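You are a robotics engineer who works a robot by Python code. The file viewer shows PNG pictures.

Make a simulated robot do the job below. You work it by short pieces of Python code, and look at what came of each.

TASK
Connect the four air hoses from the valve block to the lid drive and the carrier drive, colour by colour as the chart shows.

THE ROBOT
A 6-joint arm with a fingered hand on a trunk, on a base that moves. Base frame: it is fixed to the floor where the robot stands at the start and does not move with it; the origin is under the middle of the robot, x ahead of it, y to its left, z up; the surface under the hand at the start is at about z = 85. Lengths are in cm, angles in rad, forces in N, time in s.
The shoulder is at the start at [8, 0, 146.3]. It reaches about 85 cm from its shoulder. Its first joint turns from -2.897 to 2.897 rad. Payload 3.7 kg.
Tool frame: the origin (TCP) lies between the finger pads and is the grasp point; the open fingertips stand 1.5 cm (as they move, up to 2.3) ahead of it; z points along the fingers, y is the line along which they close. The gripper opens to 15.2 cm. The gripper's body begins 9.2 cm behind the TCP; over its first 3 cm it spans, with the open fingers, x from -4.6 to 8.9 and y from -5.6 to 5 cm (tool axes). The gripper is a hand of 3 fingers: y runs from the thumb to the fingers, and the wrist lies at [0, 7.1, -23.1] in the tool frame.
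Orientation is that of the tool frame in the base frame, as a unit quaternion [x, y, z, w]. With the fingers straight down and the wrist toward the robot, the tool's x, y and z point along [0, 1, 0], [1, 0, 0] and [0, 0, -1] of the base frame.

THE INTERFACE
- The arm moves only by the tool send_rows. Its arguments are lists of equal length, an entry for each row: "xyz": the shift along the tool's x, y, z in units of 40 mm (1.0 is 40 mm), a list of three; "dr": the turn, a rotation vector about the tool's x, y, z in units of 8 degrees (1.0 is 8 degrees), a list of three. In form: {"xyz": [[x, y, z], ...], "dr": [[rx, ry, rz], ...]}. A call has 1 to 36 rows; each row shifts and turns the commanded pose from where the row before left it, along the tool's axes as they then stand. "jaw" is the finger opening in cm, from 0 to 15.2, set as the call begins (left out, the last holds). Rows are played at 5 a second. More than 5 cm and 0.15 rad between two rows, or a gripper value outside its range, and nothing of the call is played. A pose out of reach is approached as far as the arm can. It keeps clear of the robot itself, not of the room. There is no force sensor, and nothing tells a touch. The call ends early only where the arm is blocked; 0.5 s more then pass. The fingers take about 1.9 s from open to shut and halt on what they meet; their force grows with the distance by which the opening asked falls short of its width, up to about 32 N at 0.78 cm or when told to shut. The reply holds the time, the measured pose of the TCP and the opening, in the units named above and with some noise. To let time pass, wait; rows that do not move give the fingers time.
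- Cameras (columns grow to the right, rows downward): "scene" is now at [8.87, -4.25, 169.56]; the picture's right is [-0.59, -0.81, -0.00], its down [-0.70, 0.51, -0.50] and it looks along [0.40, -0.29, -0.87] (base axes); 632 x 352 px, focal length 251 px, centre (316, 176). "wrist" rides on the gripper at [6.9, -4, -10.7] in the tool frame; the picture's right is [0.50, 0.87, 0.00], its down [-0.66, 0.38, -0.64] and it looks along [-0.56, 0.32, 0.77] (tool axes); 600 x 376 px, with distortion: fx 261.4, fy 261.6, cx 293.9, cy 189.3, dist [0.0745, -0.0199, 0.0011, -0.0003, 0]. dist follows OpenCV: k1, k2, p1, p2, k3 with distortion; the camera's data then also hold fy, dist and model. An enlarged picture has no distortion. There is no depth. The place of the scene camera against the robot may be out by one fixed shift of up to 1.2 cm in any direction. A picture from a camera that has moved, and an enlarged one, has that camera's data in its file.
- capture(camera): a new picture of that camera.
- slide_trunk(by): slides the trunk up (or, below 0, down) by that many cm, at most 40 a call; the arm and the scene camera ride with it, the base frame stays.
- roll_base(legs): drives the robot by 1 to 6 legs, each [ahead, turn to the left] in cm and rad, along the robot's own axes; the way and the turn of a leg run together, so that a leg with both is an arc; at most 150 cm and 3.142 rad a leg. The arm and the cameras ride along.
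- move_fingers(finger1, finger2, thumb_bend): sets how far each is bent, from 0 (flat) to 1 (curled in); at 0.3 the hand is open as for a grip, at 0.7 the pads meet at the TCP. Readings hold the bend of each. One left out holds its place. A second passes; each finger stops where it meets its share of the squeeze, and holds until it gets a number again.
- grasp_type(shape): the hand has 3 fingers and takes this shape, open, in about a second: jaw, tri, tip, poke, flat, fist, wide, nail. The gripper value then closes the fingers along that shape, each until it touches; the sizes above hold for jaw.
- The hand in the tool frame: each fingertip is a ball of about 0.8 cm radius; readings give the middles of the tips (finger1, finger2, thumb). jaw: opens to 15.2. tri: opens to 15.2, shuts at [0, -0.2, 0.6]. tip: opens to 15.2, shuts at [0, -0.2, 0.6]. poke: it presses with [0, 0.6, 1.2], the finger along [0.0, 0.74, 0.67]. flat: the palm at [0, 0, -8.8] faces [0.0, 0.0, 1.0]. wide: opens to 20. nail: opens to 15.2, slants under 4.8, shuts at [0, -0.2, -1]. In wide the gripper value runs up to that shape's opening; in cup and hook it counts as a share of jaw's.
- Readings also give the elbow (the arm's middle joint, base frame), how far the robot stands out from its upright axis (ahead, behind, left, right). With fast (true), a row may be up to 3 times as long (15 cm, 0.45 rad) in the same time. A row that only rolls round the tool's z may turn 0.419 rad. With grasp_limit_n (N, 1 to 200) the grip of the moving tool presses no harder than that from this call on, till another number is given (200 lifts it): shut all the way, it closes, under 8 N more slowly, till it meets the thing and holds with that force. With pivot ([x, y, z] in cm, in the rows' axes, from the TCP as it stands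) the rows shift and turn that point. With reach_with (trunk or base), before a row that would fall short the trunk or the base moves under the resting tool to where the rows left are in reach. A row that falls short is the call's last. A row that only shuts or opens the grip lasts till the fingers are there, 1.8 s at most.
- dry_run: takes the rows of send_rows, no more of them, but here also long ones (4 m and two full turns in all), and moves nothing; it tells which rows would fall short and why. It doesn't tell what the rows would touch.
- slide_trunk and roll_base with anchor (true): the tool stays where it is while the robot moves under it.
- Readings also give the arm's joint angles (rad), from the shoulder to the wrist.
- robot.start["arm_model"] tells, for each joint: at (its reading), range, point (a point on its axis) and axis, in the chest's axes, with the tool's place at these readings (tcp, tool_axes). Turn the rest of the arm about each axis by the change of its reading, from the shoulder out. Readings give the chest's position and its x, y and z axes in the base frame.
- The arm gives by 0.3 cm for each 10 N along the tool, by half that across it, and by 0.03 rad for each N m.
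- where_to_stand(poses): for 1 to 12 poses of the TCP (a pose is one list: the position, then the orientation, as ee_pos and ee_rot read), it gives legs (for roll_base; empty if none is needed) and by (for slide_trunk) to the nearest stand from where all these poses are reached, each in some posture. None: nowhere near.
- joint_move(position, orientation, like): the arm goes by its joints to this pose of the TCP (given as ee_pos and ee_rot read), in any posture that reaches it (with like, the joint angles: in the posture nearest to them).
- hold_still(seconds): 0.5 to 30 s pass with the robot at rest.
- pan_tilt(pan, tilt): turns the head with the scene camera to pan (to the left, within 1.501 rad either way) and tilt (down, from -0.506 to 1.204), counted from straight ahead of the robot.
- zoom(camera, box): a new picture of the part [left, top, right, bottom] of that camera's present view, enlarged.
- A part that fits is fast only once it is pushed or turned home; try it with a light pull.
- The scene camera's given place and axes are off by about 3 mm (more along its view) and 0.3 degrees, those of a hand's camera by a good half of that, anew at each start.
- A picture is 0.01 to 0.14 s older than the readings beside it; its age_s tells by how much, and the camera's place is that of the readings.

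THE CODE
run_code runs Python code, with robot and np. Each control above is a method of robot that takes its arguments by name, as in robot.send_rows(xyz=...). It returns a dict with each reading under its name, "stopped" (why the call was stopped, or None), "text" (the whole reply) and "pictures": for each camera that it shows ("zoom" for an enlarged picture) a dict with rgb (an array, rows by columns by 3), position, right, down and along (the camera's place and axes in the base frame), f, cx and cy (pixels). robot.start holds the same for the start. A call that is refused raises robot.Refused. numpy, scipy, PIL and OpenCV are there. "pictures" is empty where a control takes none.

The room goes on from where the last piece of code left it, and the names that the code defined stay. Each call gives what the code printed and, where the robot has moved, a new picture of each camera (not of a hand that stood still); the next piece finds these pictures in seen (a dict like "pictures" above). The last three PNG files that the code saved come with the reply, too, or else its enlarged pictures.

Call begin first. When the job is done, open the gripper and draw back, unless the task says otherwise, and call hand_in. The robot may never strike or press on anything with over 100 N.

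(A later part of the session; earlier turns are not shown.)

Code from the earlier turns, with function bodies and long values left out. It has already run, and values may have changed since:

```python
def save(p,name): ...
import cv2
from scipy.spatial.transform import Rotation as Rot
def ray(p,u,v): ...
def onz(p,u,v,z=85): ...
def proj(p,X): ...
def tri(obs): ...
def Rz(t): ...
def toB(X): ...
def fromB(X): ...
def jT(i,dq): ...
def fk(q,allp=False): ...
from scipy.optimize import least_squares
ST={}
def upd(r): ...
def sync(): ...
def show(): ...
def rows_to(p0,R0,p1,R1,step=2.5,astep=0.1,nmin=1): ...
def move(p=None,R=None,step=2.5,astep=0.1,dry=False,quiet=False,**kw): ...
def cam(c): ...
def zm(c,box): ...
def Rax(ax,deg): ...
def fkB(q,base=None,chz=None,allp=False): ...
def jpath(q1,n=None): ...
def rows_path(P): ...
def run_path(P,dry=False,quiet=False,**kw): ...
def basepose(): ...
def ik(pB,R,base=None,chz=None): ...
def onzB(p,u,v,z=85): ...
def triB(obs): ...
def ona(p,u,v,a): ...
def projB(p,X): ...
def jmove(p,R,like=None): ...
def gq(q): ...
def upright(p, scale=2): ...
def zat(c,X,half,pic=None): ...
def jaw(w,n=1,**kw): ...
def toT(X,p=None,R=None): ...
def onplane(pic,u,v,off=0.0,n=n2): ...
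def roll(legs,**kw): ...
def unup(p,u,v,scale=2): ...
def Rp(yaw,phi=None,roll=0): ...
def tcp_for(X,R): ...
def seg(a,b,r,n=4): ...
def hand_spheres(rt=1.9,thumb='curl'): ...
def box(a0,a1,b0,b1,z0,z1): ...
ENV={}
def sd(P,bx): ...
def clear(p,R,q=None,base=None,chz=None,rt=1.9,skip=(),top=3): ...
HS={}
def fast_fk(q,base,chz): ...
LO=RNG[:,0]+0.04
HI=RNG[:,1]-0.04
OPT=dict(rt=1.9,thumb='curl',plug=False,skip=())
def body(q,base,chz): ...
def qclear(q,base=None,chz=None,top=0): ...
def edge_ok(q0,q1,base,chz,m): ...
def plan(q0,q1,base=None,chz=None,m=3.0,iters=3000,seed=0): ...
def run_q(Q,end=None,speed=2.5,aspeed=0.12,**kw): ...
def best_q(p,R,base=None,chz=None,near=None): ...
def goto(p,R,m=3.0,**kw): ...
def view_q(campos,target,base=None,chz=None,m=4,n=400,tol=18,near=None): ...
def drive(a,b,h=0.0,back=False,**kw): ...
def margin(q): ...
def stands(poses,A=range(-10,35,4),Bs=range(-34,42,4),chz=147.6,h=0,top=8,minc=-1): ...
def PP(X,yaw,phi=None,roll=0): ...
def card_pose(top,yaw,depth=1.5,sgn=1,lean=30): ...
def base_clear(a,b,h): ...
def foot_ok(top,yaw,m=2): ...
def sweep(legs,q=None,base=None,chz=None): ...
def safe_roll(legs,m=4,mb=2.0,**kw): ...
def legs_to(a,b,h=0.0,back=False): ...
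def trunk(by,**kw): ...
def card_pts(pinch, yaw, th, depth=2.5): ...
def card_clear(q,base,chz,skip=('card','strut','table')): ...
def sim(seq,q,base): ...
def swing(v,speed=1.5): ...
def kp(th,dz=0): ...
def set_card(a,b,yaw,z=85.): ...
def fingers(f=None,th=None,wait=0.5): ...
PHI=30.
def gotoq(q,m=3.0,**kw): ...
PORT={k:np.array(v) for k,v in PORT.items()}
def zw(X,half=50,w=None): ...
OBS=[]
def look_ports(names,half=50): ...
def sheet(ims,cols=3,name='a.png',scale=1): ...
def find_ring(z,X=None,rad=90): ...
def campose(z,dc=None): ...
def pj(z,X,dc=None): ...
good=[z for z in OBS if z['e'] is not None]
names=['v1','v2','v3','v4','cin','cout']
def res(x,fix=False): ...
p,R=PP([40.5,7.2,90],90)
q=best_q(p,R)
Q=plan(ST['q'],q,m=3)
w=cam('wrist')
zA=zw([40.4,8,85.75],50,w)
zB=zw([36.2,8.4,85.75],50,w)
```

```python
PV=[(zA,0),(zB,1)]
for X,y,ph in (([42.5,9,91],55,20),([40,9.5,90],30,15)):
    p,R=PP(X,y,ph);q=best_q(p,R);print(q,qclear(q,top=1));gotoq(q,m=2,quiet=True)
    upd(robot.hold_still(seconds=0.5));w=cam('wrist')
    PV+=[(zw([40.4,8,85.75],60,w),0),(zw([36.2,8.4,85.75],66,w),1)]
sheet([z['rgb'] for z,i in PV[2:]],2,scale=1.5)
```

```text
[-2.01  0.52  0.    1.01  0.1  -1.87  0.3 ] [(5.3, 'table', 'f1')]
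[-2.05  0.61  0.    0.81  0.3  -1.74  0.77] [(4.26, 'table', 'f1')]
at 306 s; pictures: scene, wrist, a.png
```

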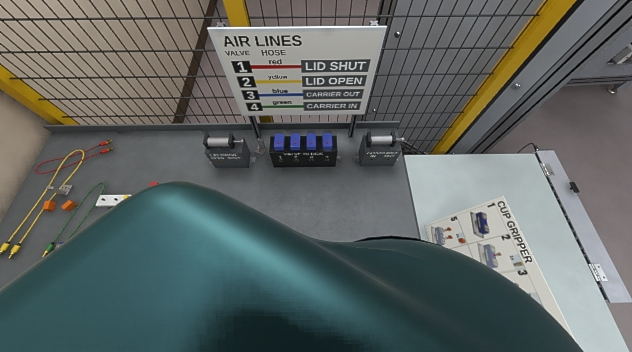

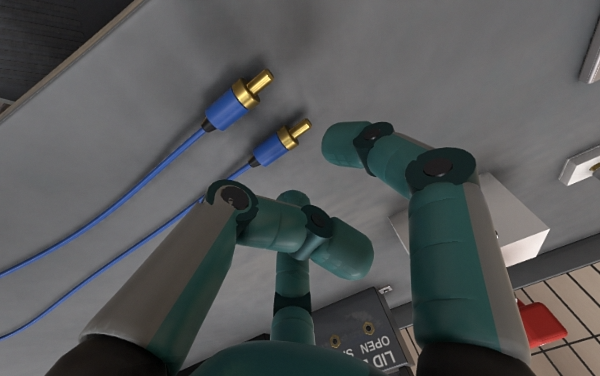

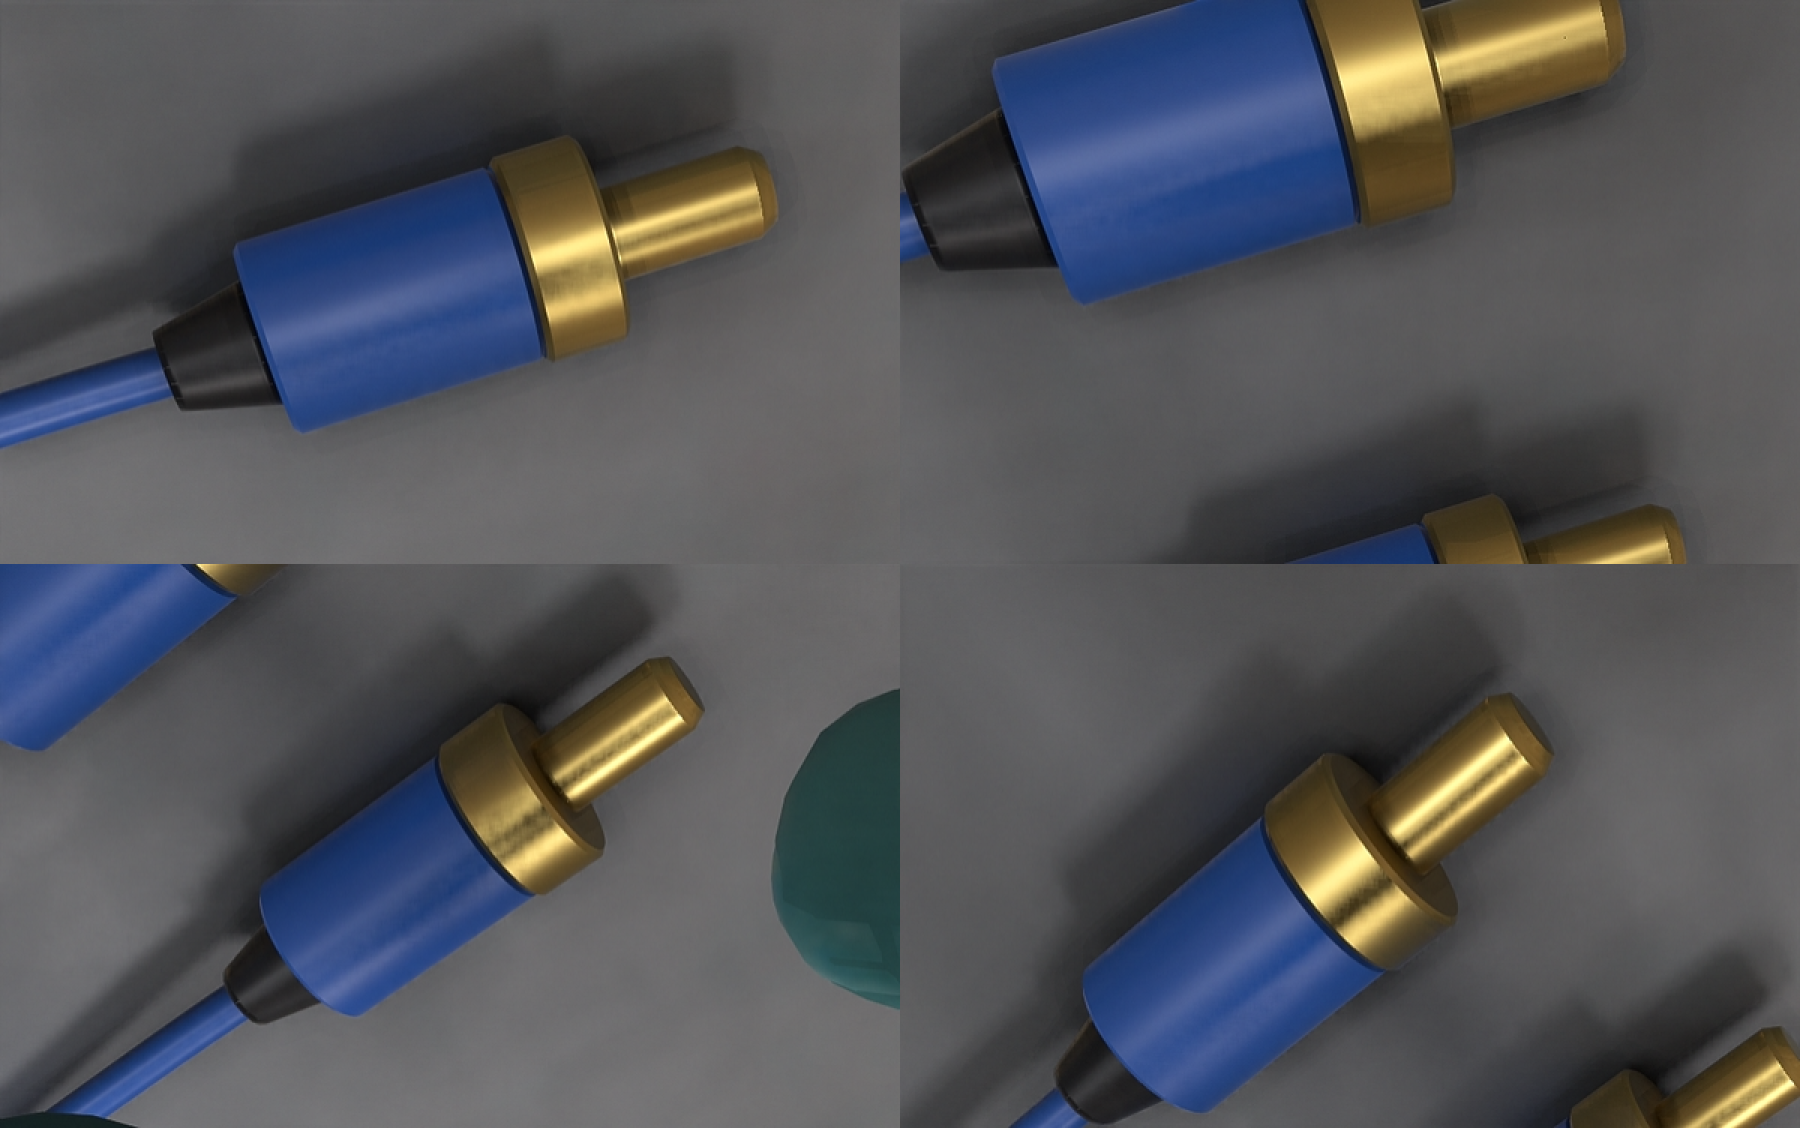

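```python
from scipy.spatial import ConvexHull
from scipy.ndimage import map_coordinates,gaussian_filter
SHP=dict(Lp=1.35,rp=0.35,Lc=0.62,rc=0.83,Ls=2.05,rs=0.75,Lr=0.78,r1=0.5,r2=0.32)
def parts(S):
    c=0.05;e=-S['Lc']-S['Ls']
    return [[(0,S['rp']),(S['Lp']-0.13,S['rp']),(S['Lp'],S['rp']-0.11)],
            [(0,S['rc']-c),(-c,S['rc']),(-S['Lc']+c,S['rc']),(-S['Lc'],S['rc']-c)],
            [(-S['Lc'],S['rs']),(e+0.06,S['rs']),(e,S['rs']-0.06)],
            [(e,S['r1']),(e-S['Lr'],S['r2'])]]
NT=72;TT=np.linspace(0,2*np.pi,NT,endpoint=False)
def dirv(y,p): return np.array([np.cos(y)*np.cos(p),np.sin(y)*np.cos(p),np.sin(p)])
def ppts(x,S):
    O=x[:3];d=dirv(x[3],x[4]);e1=np.array([-np.sin(x[3]),np.cos(x[3]),0]);e2=np.cross(d,e1)
    C=np.outer(np.cos(TT),e1)+np.outer(np.sin(TT),e2)
    return [np.vstack([O+d*s+C*r for s,r in pr]) for pr in parts(S)]
def teal_mask(z):
    hsv=cv2.cvtColor(cv2.GaussianBlur(z['rgb'],(0,0),1.5),cv2.COLOR_RGB2HSV)
    m=((hsv[...,0]>77)&(hsv[...,0]<99)&(hsv[...,1]>45)).astype(np.uint8)
    m=cv2.morphologyEx(m,cv2.MORPH_OPEN,np.ones((7,7),np.uint8))
    return cv2.dilate(m,np.ones((9,9),np.uint8))>0
def samples(z,x,S,step=7):
    P=ppts(x,S);U=[pj(z,p)[0] for p in P];Hs=[ConvexHull(u) for u in U];o,_=campose(z)
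    sc=(o-x[:3])@dirv(x[3],x[4]);bounds=[0,-S['Lc'],-S['Lc']-S['Ls']];out=[]
    if 'teal' not in z: z['teal']=teal_mask(z)
    H,Wd=z['teal'].shape
    for k in range(4):
        v=Hs[k].vertices;acc=0
        for i,j in zip(v,np.roll(v,-1)):
            e=U[k][j]-U[k][i];L=np.linalg.norm(e)
            if L<1e-6: continue
            n=np.array([e[1],-e[0]])/L
            while acc<L:
                t=acc/L;acc+=step;u=U[k][i]+e*t
                if not(3<u[0]<Wd-4 and 3<u[1]<H-4) or z['teal'][int(u[1]),int(u[0])]: continue
                hid=False
                for m in range(4):
                    if m==k: continue
                    dist=(Hs[m].equations[:,:2]@u+Hs[m].equations[:,2]).max()
                    front=(sc<bounds[k]) if m>k else (sc>bounds[m])
                    if dist<3 and (front or (k,m) in ((0,1),(1,0))and not front and dist<-0 ): hid=True
                if not hid: out.append((k,i,j,t,*u,*n))
            acc-=L
    return np.array(out)
def lab(z):
    if 'lab' not in z:
        L=cv2.cvtColor(z['rgb'].astype(np.float32)/255,cv2.COLOR_RGB2Lab);L[...,0]*=0.7
        z['lab']=[gaussian_filter(L[...,c],1.0) for c in range(3)]
    return z['lab']
def match(z,sm,w):
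    ts=np.arange(-w,w+0.01,0.5);X=sm[:,4,None]+sm[:,6,None]*ts;Y=sm[:,5,None]+sm[:,7,None]*ts
    g=np.sqrt(sum(np.gradient(map_coordinates(c,[Y,X],order=1,mode='nearest'),axis=1)**2 for c in lab(z)))
    g=g*np.exp(-0.5*(ts/(w*0.9))**2);i=g.argmax(1)
    return sm[:,4:6]+sm[:,6:8]*ts[i][:,None],np.clip(g.max(1)/1.5,0,1)
def edge_res(z,x,S,sm,tg,wt):
    P=ppts(x,S);U=[pj(z,p)[0] for p in P];r=np.zeros(len(sm))
    for k in range(4):
        I=sm[:,0]==k;i=sm[I,1].astype(int);j=sm[I,2].astype(int);t=sm[I,3,None]
        r[I]=((U[k][i]*(1-t)+U[k][j]*t-tg[I])*sm[I,6:8]).sum(1)
    return r*wt
def fit_plug(zs,x0,prior=None,ws=(24,14,8,5,3,3)):
    x=np.array(x0,float)
    for w in ws:
        D=[]
        for z in zs:
            sm=samples(z,x,SHP);D.append((z,sm,*match(z,sm,w)))
        f=lambda x:np.concatenate([edge_res(z,x,SHP,sm,tg,wt) for z,sm,tg,wt in D]+([prior(x)] if prior else []))
        s=least_squares(f,x,loss='cauchy',f_scale=max(1,w/4));x=s.x
    return x,float(np.median(np.abs(s.fun))),float(np.mean(np.abs(s.fun)<1.5))
def overlay(z,x):
    im=z['rgb'].copy()
    for s in samples(z,x,SHP): cv2.circle(im,(int(round(s[4])),int(round(s[5]))),1,(255,0,255),-1)
    return im
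X0=[];ims=[]
for i,uv in enumerate([((590/1.5,235/1.5)),((560/1.5,(800-564)/1.5))]): pass
c0=onzB(PV[4][0],550/1.5,(780-564)/1.5,85.8);c1=onzB(PV[5][0],(1390-900)/1.5,(840-564)/1.5,85.8);print(c0,c1)
XS=[]
for z,i in PV:
    x0=np.r_[(c0,c1)[i],np.radians(92),0]
    x,med,fr=fit_plug([z],x0,prior=lambda x:np.array([(x[2]-85.8)*20,x[4]*20]),ws=(36,24,14,8,5,3));XS.append(x);print(i,x[:3],np.degrees(x[3:]),med,fr);ims.append(overlay(z,x))
sheet(ims)
```

```text
[40.34  9.09 85.8 ] [36.36  8.7  85.8 ]
0 [40.41  9.34 85.92] [97.57  4.23] 0.47473883943212597 0.8808290155440415
1 [36.45  8.95 85.92] [96.63  4.05] 0.4997658482613268 0.881578947368421
0 [40.22  9.12 85.97] [95.51  1.06] 0.7470151334743973 0.9081081081081082
1 [36.27  8.74 86.01] [95.57  1.12] 0.4151067183612981 0.8622754491017964
0 [40.59  8.94 85.47] [92.28 -3.73] 0.6189895211198004 0.8486842105263158
1 [36.45  8.61 85.63] [93.82 -3.09] 0.40137813694991165 0.8493975903614458
at 306 s; pictures: a.png
```

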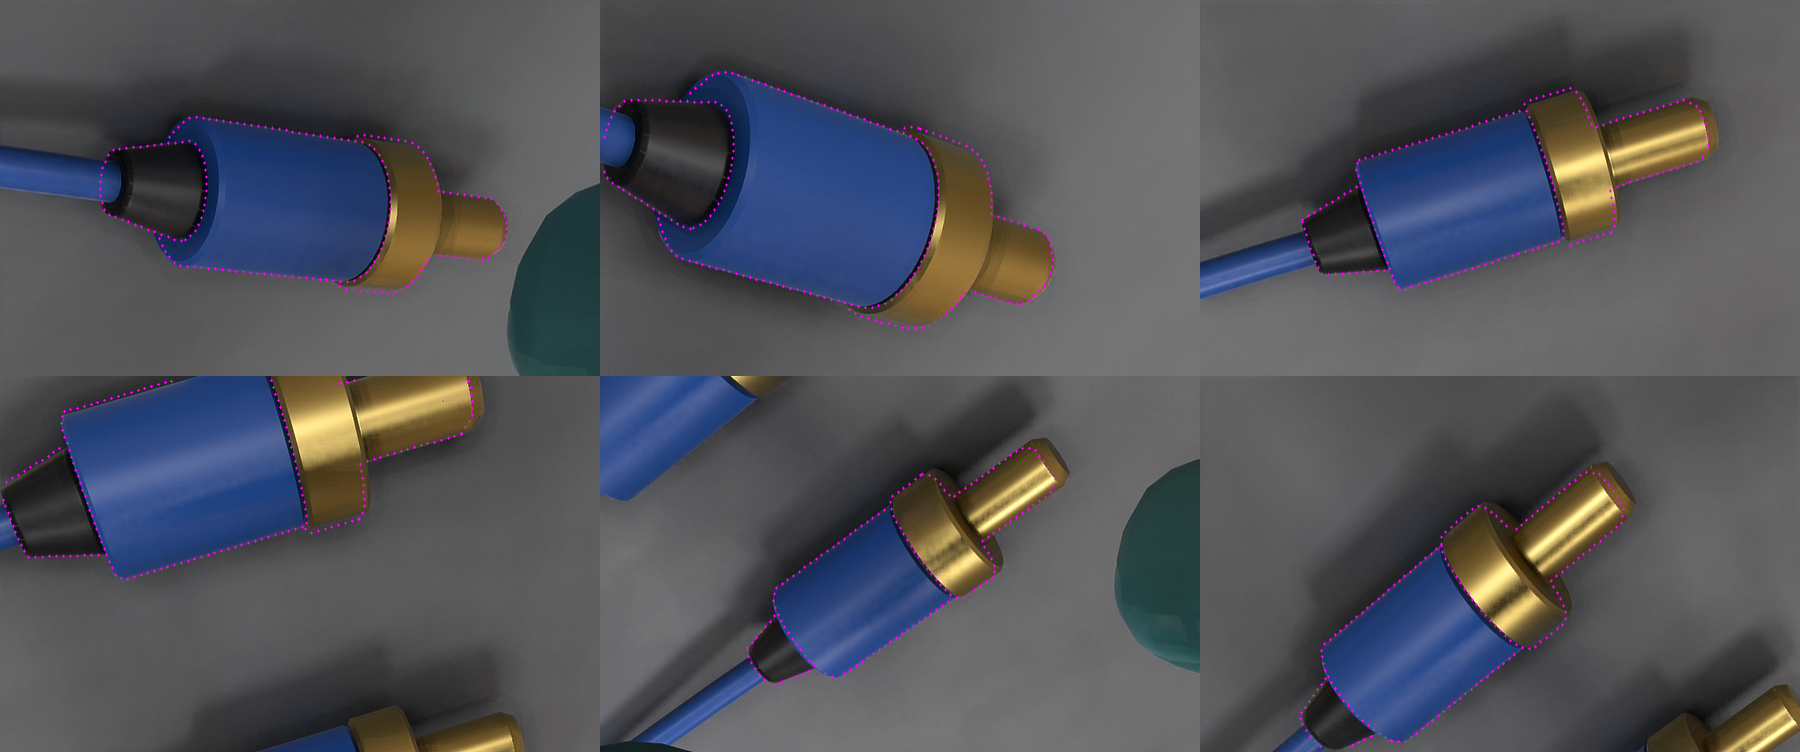

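```python
def lab(z):
    if 'lab2' not in z:
        I=np.stack([gaussian_filter(z['rgb'][...,c].astype(np.float32),1.0) for c in range(3)],2)+12
        s=I.sum(2);z['lab2']=[(I[...,0]-I[...,2])/s*130,(I[...,0]+I[...,2]-2*I[...,1])/s*70,np.log(np.minimum(s,330))*22]
    return z['lab2']
keys=list(SHP);SHP['Lp']=1.47
def unpack(v):
    S=dict(zip(keys,v[:9]));dirs=v[9:13].reshape(2,2);T=v[13:].reshape(-1,3)
    return S,[np.r_[T[n],dirs[i]] for n,(z,i) in enumerate(PV)]
v=np.r_[[SHP[k] for k in keys],np.radians([95,0,95,0]),np.concatenate([x[:3] for x in XS])]
for w in (16,12,8,6,4,3,3):
    S,xs=unpack(v);D=[]
    for (z,i),x in zip(PV,xs):
        sm=samples(z,x,S);D.append((z,sm,*match(z,sm,w)))
    def f(v):
        S,xs=unpack(v);r=[edge_res(z,x,S,sm,tg,wt) for (z,sm,tg,wt),x in zip(D,xs)]
        return np.concatenate(r+[[(S['rs']-0.75)*3000]])
    s=least_squares(f,v,loss='cauchy',f_scale=max(1,w/4));v=s.x
S,xs=unpack(v);print({k:round(float(x),3) for k,x in S.items()},np.median(np.abs(s.fun)))
for x in xs: print(x[:3],np.degrees(x[3:]))
SHP.update(S);sheet([overlay(z,x) for (z,i),x in zip(PV,xs)])
```

```text
{'Lp': 1.403, 'rp': 0.349, 'Lc': 0.717, 'rc': 0.793, 'Ls': 2.105, 'rs': 0.75, 'Lr': 0.774, 'r1': 0.489, 'r2': 0.31} 0.0815273317257413
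[40.46  9.44 85.83] [95.69  1.33]
[36.46  9.03 85.87] [95.63  1.09]
[40.33  9.26 85.76] [95.69  1.33]
[36.34  8.88 85.77] [95.63  1.09]
[40.36  9.13 85.76] [95.69  1.33]
[36.38  8.75 85.75] [95.63  1.09]
at 306 s; pictures: a.png
```

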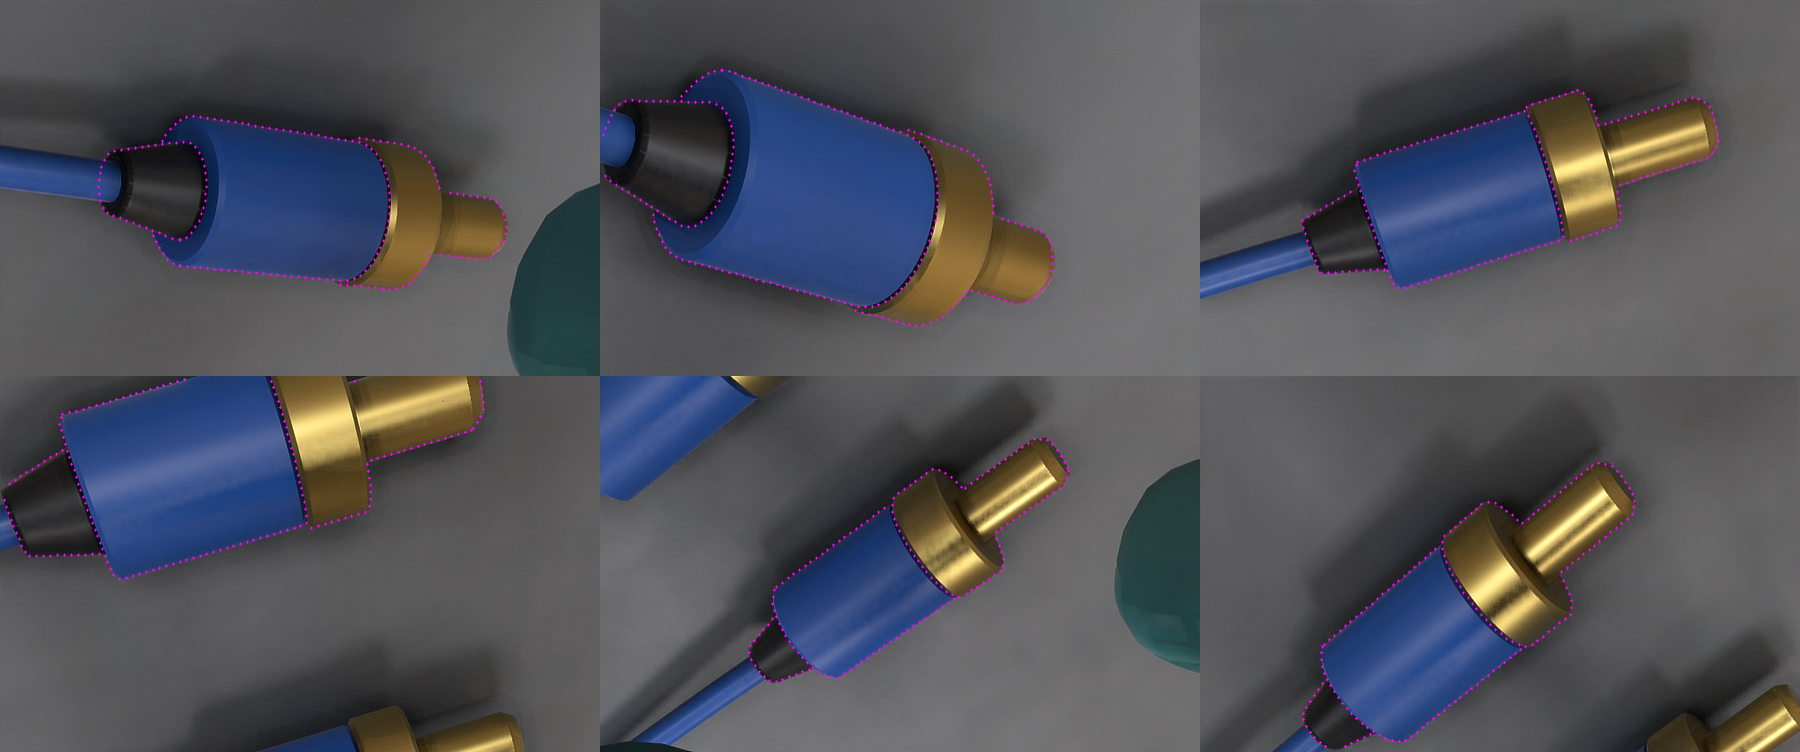

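```python
PINCH=np.array([0,0.85,0.6]);HS.clear()
def pinch_now(): return ST['p']+ST['R']@PINCH
def rel(x,z):
    # plug pose in the tool frame of that picture
    O=z['tR'].T@(x[:3]-z['tp']);d=z['tR'].T@dirv(x[3],x[4]);return O,d
def report(x,z):
    O,d=rel(x,z);s=(PINCH-O)@d;off=O+d*s-PINCH
    print('plug',x[:3],'yaw,pitch',np.degrees(x[3:]),'| grip at s=%.2f'%s,'axis off (tool)',off,'lean %.1f side %.1f'%(np.degrees(np.arctan2(d[2],d[1])),np.degrees(np.arcsin(d[0]))))
def see_plug(x0,prior=None,ws=(24,14,8,5,3,3),half=55,wait=0.5):
    if wait: upd(robot.hold_still(seconds=wait))
    z=zw(x0[:3]-dirv(x0[3],x0[4])*1.0,half)
    x,med,fr=fit_plug([z],x0,prior,ws);print('fit med %.2f inl %.2f'%(med,fr),end=' ');report(x,z);return x,z
xb=np.r_[40.42,9.35,85.8,np.radians(95.7),np.radians(1.2)]
def grip_pose(x,dz=0,s=-2.0,z=85.87):
    X=x[:3]+dirv(x[3],0)*s;X[2]=z+dz;return PP(X,np.degrees(x[3]))
gotoq(best_q(*grip_pose(xb,2.5)),m=1.5)
move(*grip_pose(xb,0.3),step=0.8)
x,z=see_plug(xb);sheet([overlay(z,x)],1,scale=1.5)
```

```text
t 309.0 p [40.64  6.36 88.49] cmd [40.72  6.33 88.46] rot err deg 0.31 open 3.93 q [-1.97  0.33  0.    1.2  -0.08 -1.69 -0.47] base [ 20.83 -31.15] -0.76 chestz 147.61 stopped None
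t 310.1 p [40.72  6.29 86.38] cmd [40.72  6.33 86.26] rot err deg 0.31 open 3.89 q [-1.97  0.35  0.    1.09 -0.08 -1.59 -0.46] base [ 20.83 -31.15] -0.76 chestz 147.61 stopped None
fit med 0.49 inl 0.98 plug [40.39  9.46 85.7 ] yaw,pitch [95.77  1.48] | grip at s=-2.16 axis off (tool) [ 0.01 -0.3   0.56] lean 28.3 side 0.3
at 311 s; pictures: scene, wrist, a.png
```

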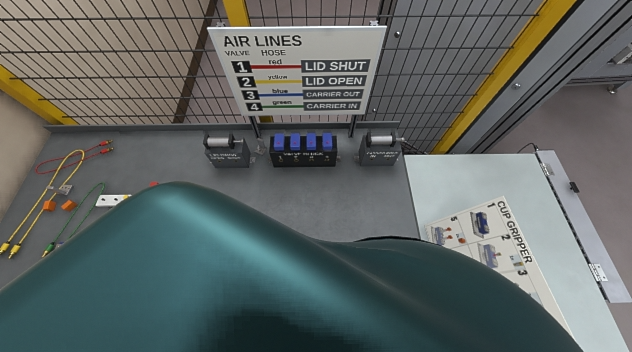

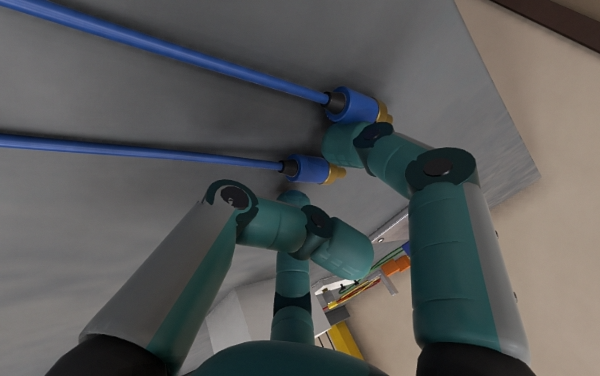

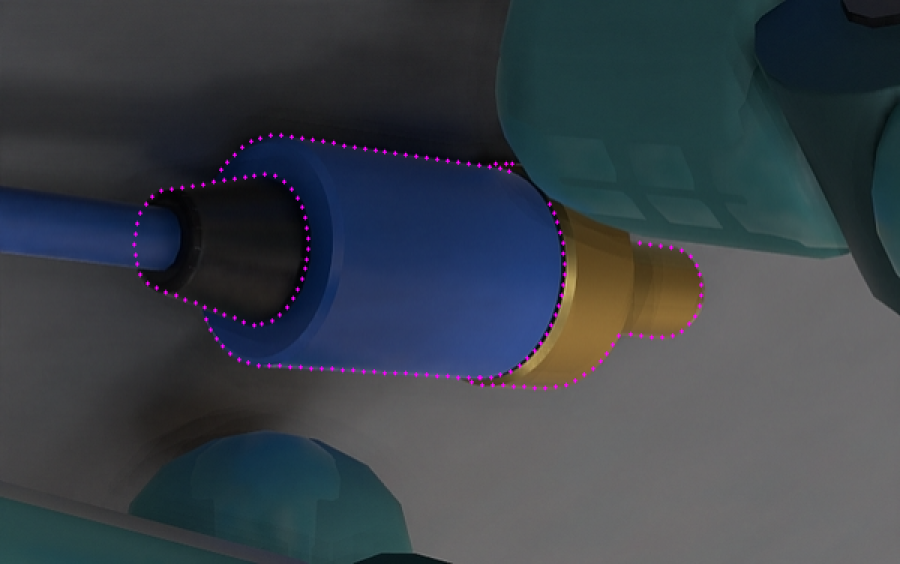

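```python
move(ST['cp']+dirv(x[3],0)*0.15+[0,0,-0.5])
x,z=see_plug(x);ims=[overlay(z,x)]
fingers(0.655,wait=0)
fingers(0.74,wait=1.0)
x,z=see_plug(x);ims.append(overlay(z,x));show()
sheet(ims,2,scale=1.3)
```

```text
t 311.2 p [40.6   6.45 85.99] cmd [40.71  6.48 85.76] rot err deg 0.17 open 3.88 q [-1.97  0.36  0.    1.06 -0.08 -1.57 -0.46] base [ 20.83 -31.15] -0.76 chestz 147.62 stopped None
fit med 0.49 inl 0.97 plug [40.37  9.44 85.75] yaw,pitch [95.76  1.49] | grip at s=-1.94 axis off (tool) [-0.09 -0.08  0.14] lean 28.5 side 0.2
bend [0.64, 0.64, 1.0] [[1.56, 0.91, 0.74], [-1.7, 0.97, 0.53], [-0.01, 2.93, -3.95]]
bend [0.66, 0.67, 1.0] [[1.42, 0.8, 0.73], [-1.23, 0.71, 0.62], [-0.01, 2.93, -3.95]]
fit med 0.47 inl 0.97 plug [40.53  9.24 85.73] yaw,pitch [93.28  1.35] | grip at s=-1.55 axis off (tool) [ 0.08 -0.2   0.37] lean 29.1 side -2.3
t 315.6 p [40.81  6.65 86.21] cmd [40.71  6.48 85.76] rot err deg 0.51 open 3.83 q [-1.97  0.36  0.    1.07 -0.08 -1.58 -0.46] base [ 20.83 -31.15] -0.76 chestz 147.72 stopped None
at 316 s; pictures: scene, wrist, a.png
```

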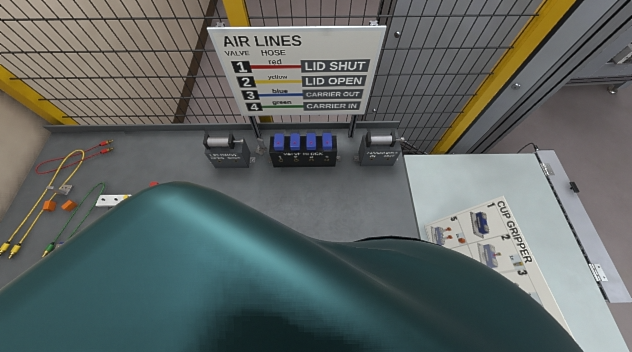

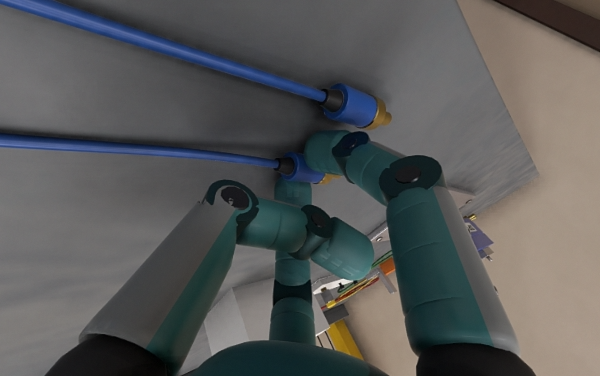

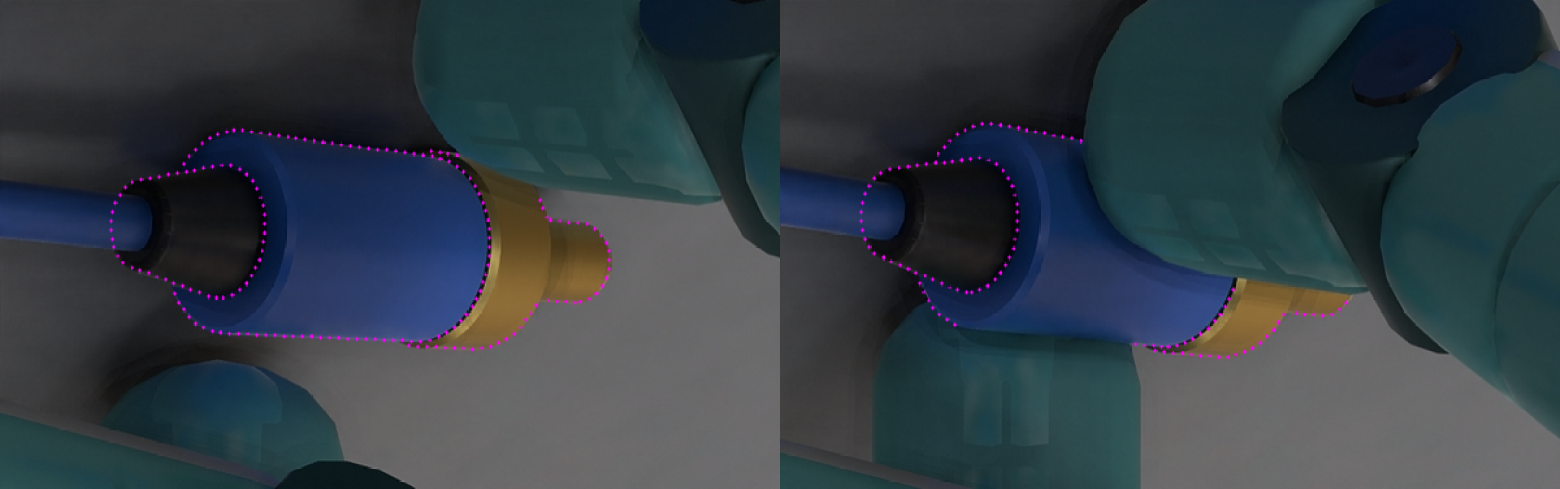

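```python
def held_guess(O,d):
    X=ST['p']+ST['R']@O;D=ST['R']@d;return np.r_[X,np.arctan2(D[1],D[0]),np.arcsin(D[2])]
HELD=rel(x,z);ims=[]
for dz in (1.5,4.5):
    move(ST['cp']+[0,0,dz],step=0.6)
    x,z=see_plug(held_guess(*HELD),wait=1.0);HELD=rel(x,z);ims.append(overlay(z,x));print(ST['r']['fingertips'])
sheet(ims,2,scale=1.3)
```

```text
t 316.7 p [40.68  6.67 87.31] cmd [40.71  6.48 87.26] rot err deg 0.23 open 3.87 q [-1.97  0.35  0.    1.13 -0.08 -1.64 -0.46] base [ 20.84 -31.16] -0.76 chestz 147.67 stopped None
fit med 0.46 inl 0.96 plug [40.48  9.09 86.63] yaw,pitch [91.18  0.92] | grip at s=-1.38 axis off (tool) [ 0.06 -0.29  0.53] lean 29.0 side -4.4
[[1.39, 0.78, 0.84], [-1.16, 0.59, 0.62], [-0.01, 2.93, -3.95]]
t 319.6 p [40.58  6.47 91.84] cmd [40.71  6.48 91.76] rot err deg 0.13 open 3.9 q [-1.97  0.33  0.    1.34 -0.08 -1.82 -0.48] base [ 20.83 -31.15] -0.76 chestz 147.67 stopped None
fit med 0.49 inl 0.96 plug [40.53  9.15 91.17] yaw,pitch [91.26  1.61] | grip at s=-1.61 axis off (tool) [-0.07 -0.29  0.53] lean 28.3 side -4.4
[[1.39, 0.78, 0.84], [-1.16, 0.59, 0.62], [-0.01, 2.93, -3.95]]
at 321 s; pictures: scene, wrist, a.png
```

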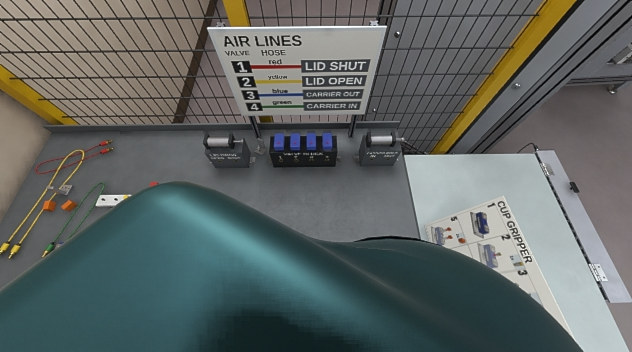

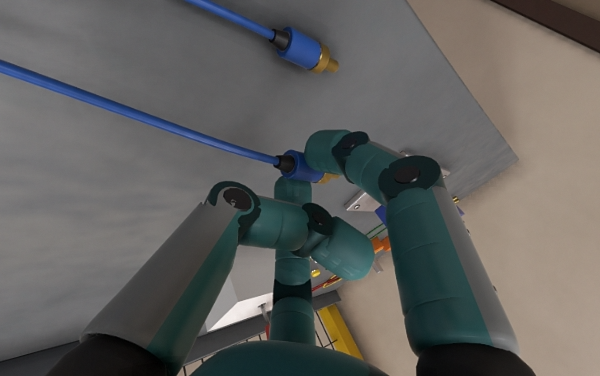

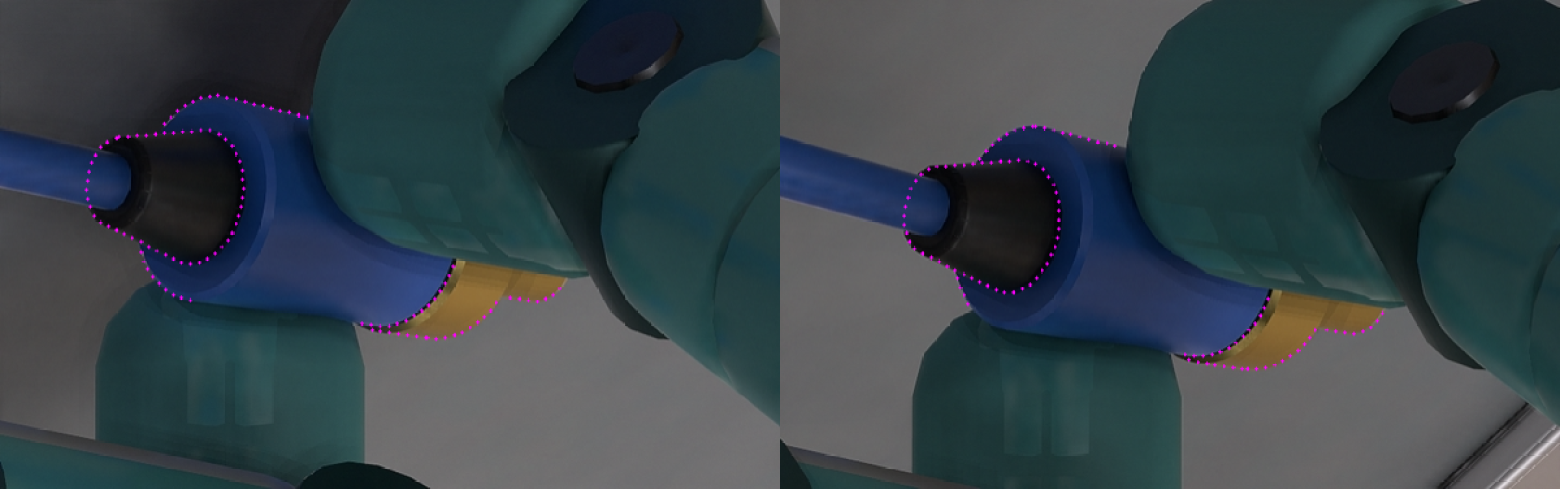

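```python
for i in range(3):
    r=robot.zoom(camera='wrist',box=[250,130,360,199]);z=r['pictures']['zoom']
    if 'ee_pos' not in r: print(r.keys());break
    Rt=Rot.from_quat(r['ee_rot']).as_matrix();print(r['ee_pos'],np.round(Rt.T@(z['position']-np.array(r['ee_pos'])),3).tolist(),np.round(Rt.T@z['along'],4).tolist(),np.round(Rt.T@z['right'],4).tolist())
def zw(X,half=50,w=None):
    z=zat('wrist',X,half,w)
    o,Rc=campose(z,np.zeros(6));z['tR']=Rc@CAMR_N.T;z['tp']=o-z['tR']@CAMP_N;return z
Ms=[];Ps=[]
for z in OBS:
    o,Rc=campose(z,np.zeros(6));Ms.append(z['tR'].T@Rc);Ps.append(z['tR'].T@(o-z['tp']))
CAMR_N=Rot.from_matrix(np.array(Ms)).mean().as_matrix();CAMP_N=np.mean(Ps,0);print(CAMP_N.tolist(),np.std(Ps,0).tolist());print(CAMR_N.T.round(4).tolist())
for t in (0.5,15):
    x,z=see_plug(held_guess(*HELD),wait=t);HELD=rel(x,z);print(ST['r']['fingertips'])
```

```text
dict_keys(['stopped', 'text', '5.47 times; it has an f, cx and cy of its own', 'pictures'])
[6.804347489901851, -4.086079341940571, -10.729876196451794] [0.12486032949505718, 0.10955937023852626, 0.11977658581203728]
[[0.5001, 0.866, -0.0007], [-0.6625, 0.382, -0.6443], [-0.5577, 0.3227, 0.7648]]
fit med 0.46 inl 0.99 plug [40.51  9.14 91.17] yaw,pitch [91.38  1.71] | grip at s=-1.65 axis off (tool) [-0.15 -0.28  0.51] lean 28.2 side -4.1
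[[1.39, 0.78, 0.84], [-1.16, 0.59, 0.62], [-0.01, 2.93, -3.95]]
fit med 0.45 inl 0.96 plug [40.51  9.14 91.17] yaw,pitch [91.33  1.65] | grip at s=-1.65 axis off (tool) [-0.15 -0.28  0.5 ] lean 28.3 side -4.2
[[1.39, 0.78, 0.84], [-1.16, 0.59, 0.62], [-0.01, 2.93, -3.95]]
at 336 s; pictures: scene, wrist, 381_zoom.png, 384_zoom.png, 387_zoom.png
```

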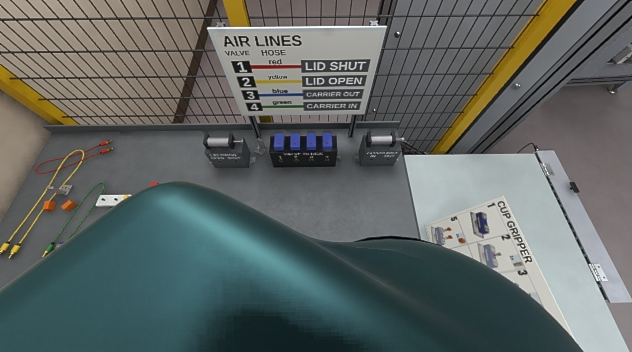

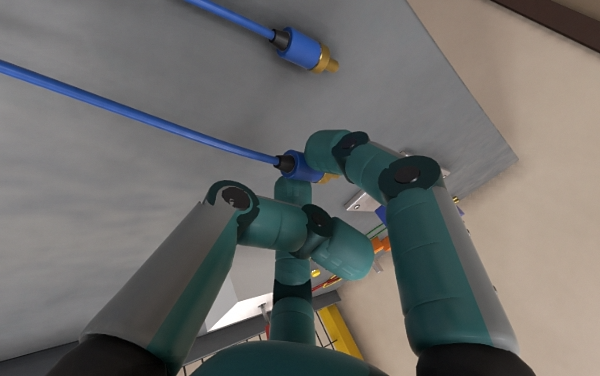

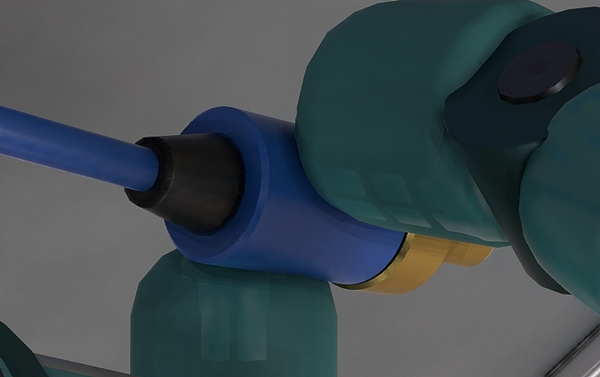

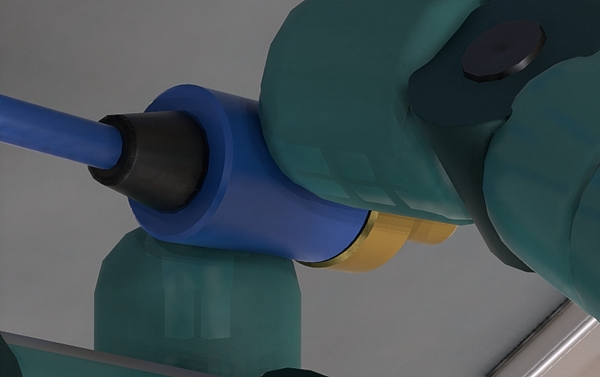

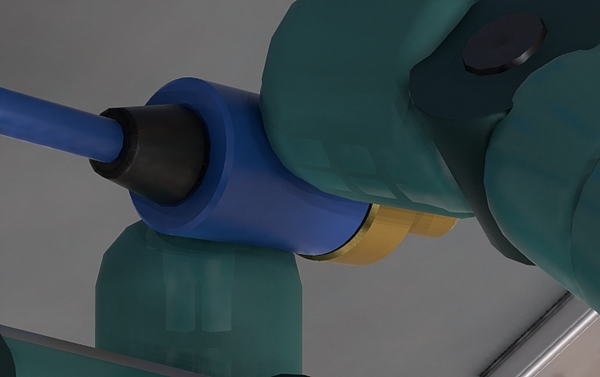

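```python
def hand_for(O_w,yaw,pitch=0,roll=0,held=None):
    O,d=HELD if held is None else held
    dw=dirv(np.radians(yaw),np.radians(pitch));R0=Rp(yaw,PHI+pitch,roll)
    c=np.cross(R0@d,dw);R=Rot.from_rotvec(c/max(np.linalg.norm(c),1e-9)*np.arcsin(np.linalg.norm(c))).as_matrix()@R0
    return np.array(O_w,float)-R@O,R
def cart_check(way,verbose=True):
    # way: list of (p,R); straight moves from the commanded pose
    p0,R0=ST['cp'],ST['cR'];q=ST['q'].copy();P=[(p0,R0)];mc=(99,);mm=9
    for p1,R1 in way:
        rv=Rot.from_matrix(R0.T@R1).as_rotvec();n=int(max(1,np.ceil(np.linalg.norm(p1-p0)/CART['step']),np.ceil(np.linalg.norm(rv)/CART['astep'])))
        for s in np.linspace(0,1,n+1)[1:]:
            p=p0+(p1-p0)*s;R=R0@Rot.from_rotvec(rv*s).as_matrix();qs=ik(p,R)
            qs=[x for x in qs if np.abs(x-q).max()<0.5]
            if not qs: print('no ik at',p,'q',q);return None
            q=min(qs,key=lambda x:np.abs(x-q).sum());mm=min(mm,margin(q));mc=min(mc,qclear(q,top=1)[0]);P.append((p,R))
        p0,R0=p1,R1
    if verbose: print('path ok: margin %.2f'%mm,mc,'end q',q,len(P),'rows')
    return P,mc[0],mm
CART=dict(step=1.6,astep=0.08)
def cart(way,m=1.0,**kw):
    c=cart_check(way);assert c is not None and c[1]>=m and c[2]>-0.035,'bad path'
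    run_path(c[0],**kw)
OPT.update(rt=1.6,plug=True)
cart([hand_for([50,7,92],75),hand_for([60,-3,92],40),hand_for([67,-18,92],10),hand_for([71.6,-32.2,90.5],0)])
x,z=see_plug(held_guess(*HELD));HELD=rel(x,z)
```

```text
path ok: margin 0.02 (3.56, 'valve', 'plug') end q [-0.88  0.23  0.    1.45  0.01 -1.89  0.04] 35 rows
t 343.4 p [ 68.98 -32.17  91.07] cmd [ 68.92 -32.12  91.2 ] rot err deg 0.23 open 3.9 q [-0.88  0.24  0.    1.45  0.01 -1.9   0.05] base [ 20.83 -31.15] -0.76 chestz 147.67 stopped None
fit med 0.46 inl 0.98 plug [ 71.61 -32.18  90.6 ] yaw,pitch [-1.58  0.08] | grip at s=-1.64 axis off (tool) [-0.13 -0.29  0.53] lean 28.0 side -5.6
at 344 s; pictures: scene, wrist, 392_zoom.png
```

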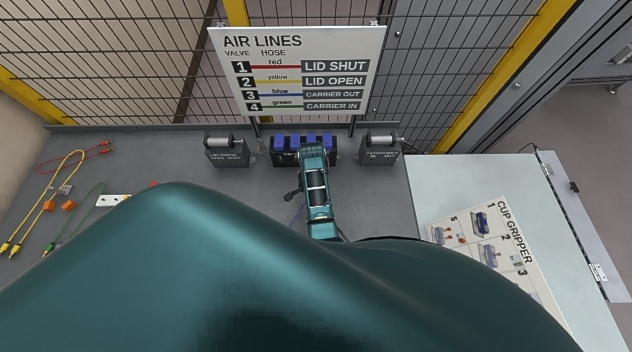

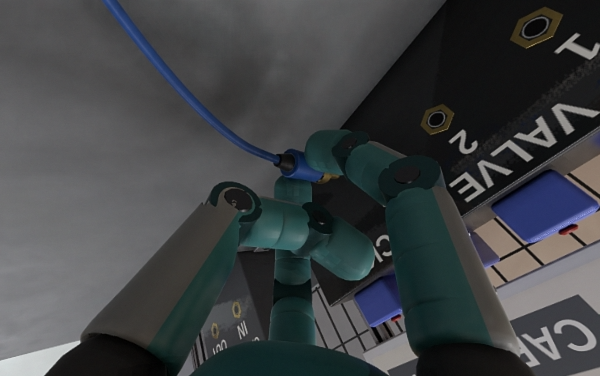

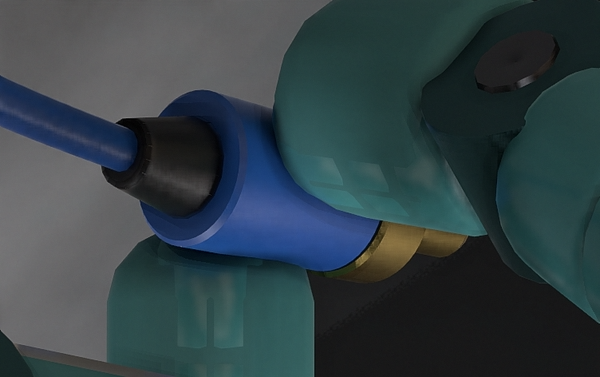

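```python
def ring_pts(z):
    e=z.get('e')
    if e is None: return None
    g=gaussian_filter(z['rgb'][...,2].astype(np.float32),1.0)
    (cx,cy),(w,h),an=e;an=np.radians(an);t=np.linspace(0,2*np.pi,40,endpoint=False)
    V=np.c_[w/2*np.cos(t),h/2*np.sin(t)]@np.array([[np.cos(an),np.sin(an)],[-np.sin(an),np.cos(an)]])
    ks=np.linspace(0.72,1.25,54);X=cx+V[:,0,None]*ks;Y=cy+V[:,1,None]*ks
    I=map_coordinates(g,[Y,X],order=1,mode='nearest');lo=np.maximum(I[:,:4].mean(1),I[:,-6:].min(1))[:,None];hi=I.max(1)[:,None]
    Wt=np.clip(I-(lo+hi)/2,0,None);k=(Wt*ks).sum(1)/np.maximum(Wt.sum(1),1e-6);ok=(hi-lo).ravel()>15
    return np.c_[cx+V[:,0]*k,cy+V[:,1]*k][ok]
def ring_res(z,X,Rr,dt,dr,dc=None):
    o,Rc=campose(z,dc);o=o+dt;Rc=Rot.from_rotvec(dr).as_matrix()@Rc
    D=np.c_[(z['rp'][:,0]-z['cx'])/z['f'],(z['rp'][:,1]-z['cy'])/z['f'],np.ones(len(z['rp']))]@Rc.T
    P=o+D*((X[0]-o[0])/D[:,0])[:,None]
    return np.linalg.norm(P[:,1:]-X[1:],axis=1)-Rr
for z in good: z['rp']=ring_pts(z)
gs=[];
for z in good:
    for i,g in enumerate(gs):
        if np.linalg.norm(g-z['tp'])<0.01: z['g']=i;break
    else: gs.append(z['tp']);z['g']=len(gs)-1
def unp(v):
    A,Z,Rr,b3,sp,bi,spc=v[6:13]
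    P={k:np.array([A,b,Z]) for k,b in zip(names,(b3+2*sp,b3+sp,b3,b3-sp,bi,bi-spc))}
    return v[:6],P,Rr,v[13:].reshape(-1,6)
def f(v):
    dc,P,Rr,N=unp(v)
    r=[ring_res(z,P[z['name']],Rr,N[z['g'],:3],N[z['g'],3:],dc)/0.03 for z in good]
    return np.concatenate(r+[N[:,:3].ravel()/0.1,N[:,3:].ravel()/0.002,dc[:3]/0.2,dc[3:]/0.004])
v0=np.r_[np.zeros(6),77.05,90.5,0.44,-32.2,5.6,-54.3,6.0,np.zeros(6*len(gs))]
s=least_squares(f,v0,loss='soft_l1',x_scale='jac');dc,P,Rr,N=unp(s.x)
print('dc',dc[:3].round(3).tolist(),np.degrees(dc[3:]).round(2),'geom',s.x[6:13].round(3).tolist());print(np.c_[N[:,:3],np.degrees(N[:,3:])]);print(np.std(s.fun[:-6*len(gs)-6])*0.03)
```

```text
dc [-0.04, -0.238, -0.013] [-0.01  0.05 -0.1 ] geom [77.096, 90.293, 0.449, -32.082, 5.609, -54.292, 5.987]
[[ 0.03  0.   -0.14  0.02  0.02 -0.01]
 [ 0.08  0.01  0.01  0.02 -0.01  0.02]
 [-0.09  0.05 -0.13  0.01  0.05 -0.02]
 [-0.06  0.01  0.04 -0.05 -0.01  0.03]
 [ 0.01  0.05  0.01  0.05 -0.01  0.06]
 [-0.03  0.01  0.13 -0.03 -0.05  0.04]
 [ 0.03 -0.02  0.06 -0.02 -0.02  0.  ]
 [ 0.06 -0.02  0.06 -0.04 -0.03 -0.04]
 [ 0.06  0.01  0.04  0.02 -0.02 -0.01]
 [ 0.04 -0.04  0.04 -0.04 -0.01 -0.02]
 [-0.07 -0.09 -0.01 -0.01  0.02 -0.04]
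 [-0.04  0.   -0.11 -0.01  0.04  0.  ]
 [-0.04  0.02 -0.09  0.    0.04  0.01]]
0.0073612456120744595
at 344 s; pictures: none, as the robot has not moved
```

```python
DC=dc.copy();RING=0.449
for k,b in zip(names,(-20.88,-26.48,-32.08,-37.68,-54.29,-60.29)): PORT[k]=np.array([77.1,b,90.3])
PORT['open']=np.array([77.1,1.7,90.3]);PORT['shut']=np.array([77.1,-4.3,90.3])
ENV['table']=box(31,96,-68.5,76.5,81,84.85)
USED=set()
def locate(keys,verbose=True):
    w=cam('wrist');Z=[]
    for k in keys:
        if k in USED: continue
        u,v=projB(w,PORT[k])
        if not(15<u<585 and 12<v<364) or (PORT[k]-toB(w['position']))@toB(w['along'])<3: continue
        z=zw(PORT[k],50,w);z['name']=k;z['e']=find_ring(z)
        if z['e'] is None: continue
        z['rp']=ring_pts(z)
        if len(z['rp'])<30: continue
        if np.std(ring_res(z,np.r_[PORT[k][0],ona_c(z,*z['e'][0],PORT[k][0])[1:]],RING,np.zeros(3),np.zeros(3)))>0.03: continue
        Z.append(z)
    if not Z: print('no rings');return np.zeros(3),Z
    f=lambda v:np.concatenate([ring_res(z,PORT[z['name']],RING,v[:3],v[3:])/0.03 for z in Z]+[v[:3]/LOCS,v[3:]/0.001])
    s=least_squares(f,np.zeros(6),loss='soft_l1',x_scale=[.1]*3+[.002]*3)
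    if verbose: print('rings',[z['name'] for z in Z],'dt',s.x[:3],'res %.3f'%(np.std(s.fun[:-6])*0.03),end=' ')
    return s.x[:3],Z
LOCS=0.15
def ona_c(z,u,v,a):
    o,Rc=campose(z);d=Rc@np.array([(u-z['cx'])/z['f'],(v-z['cy'])/z['f'],1]);return o+d*(a-o[0])/d[0]
def measure(k,keys=None,wait=0.5,ws=(14,8,5,3,3)):
    global HELD
    upd(robot.hold_still(seconds=wait))
    x0=held_guess(*HELD);z=zw(x0[:3]-dirv(x0[3],x0[4])*1.0,55)
    X=z['tp']+z['tR']@HELD[0];x0[:3]=X
    x,med,fr=fit_plug([z],x0,None,ws);HELD=rel(x,z)
    dt,Z=locate(keys or list(PORT))
    O=x[:3]+dt;d=dirv(x[3],x[4]);tip=O+d*SHP['Lp'];O_,d_=HELD;s=(PINCH-O_)@d_
    print('\n  fit %.2f/%.2f tip-port'%(med,fr),tip-PORT[k],'gap %.2f'%(PORT[k][0]-O[0]),'yaw,pitch',np.degrees(x[3:]),'| s %.2f off'%s,O_+d_*s-PINCH,'lean %.1f side %.1f'%(np.degrees(np.arctan2(d_[2],d_[1])),np.degrees(np.arcsin(d_[0]))),'lag',z['tp']+dt-ST['cp'])
    M=dict(O=O,d=d,tip=tip,z=z,x=x,dt=dt,fr=fr);return M
def correct(M,k,standoff,rot=True,gain=1.0):
    want=PORT[k]-[standoff,0,0];R=ST['cR'];p=ST['cp']
    if rot:
        c=np.cross(M['d'],[1,0,0]);dR=Rot.from_rotvec(c).as_matrix();arm=M['tip']-(M['z']['tp']+M['dt'])
        p=p+arm-dR@arm;R=dR@R
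    e=want-M['tip'];e[1:]*=gain
    move(p+e,R,step=0.7,quiet=True)
M=measure('v3')
correct(M,'v3',1.5);M=measure('v3')
correct(M,'v3',0.5);M=measure('v3')
sheet([overlay(M['z'],M['x'])],1,scale=1.4)
```

```text
rings ['v1', 'v2', 'cin', 'cout'] dt [ 0.03  0.   -0.09] res 0.008 
  fit 0.38/0.88 tip-port [-3.67 -0.33 -0.32] gap 5.08 yaw,pitch [-0.43 -2.06] | s -2.06 off [-0.4  -0.53  0.85] lean 30.1 side -4.4 lag [0.06 0.07 0.03]
rings ['v2', 'cin'] dt [-0.09  0.03  0.05] res 0.006 
  fit 0.41/0.80 tip-port [-1.15 -0.09 -0.1 ] gap 2.55 yaw,pitch [3.7  2.01] | s -2.37 off [-0.62 -0.62  1.14] lean 28.0 side -0.8 lag [ 0.02 -0.06  0.09]
rings ['v2', 'cin'] dt [0.07 0.01 0.04] res 0.007 
  fit 0.49/0.86 tip-port [-0.08 -0.12 -0.16] gap 1.48 yaw,pitch [0.5  1.21] | s -2.66 off [-0.83 -0.71  1.38] lean 27.0 side -0.4 lag [ 0.11 -0.01  0.11]
at 347 s; pictures: scene, wrist, a.png
```

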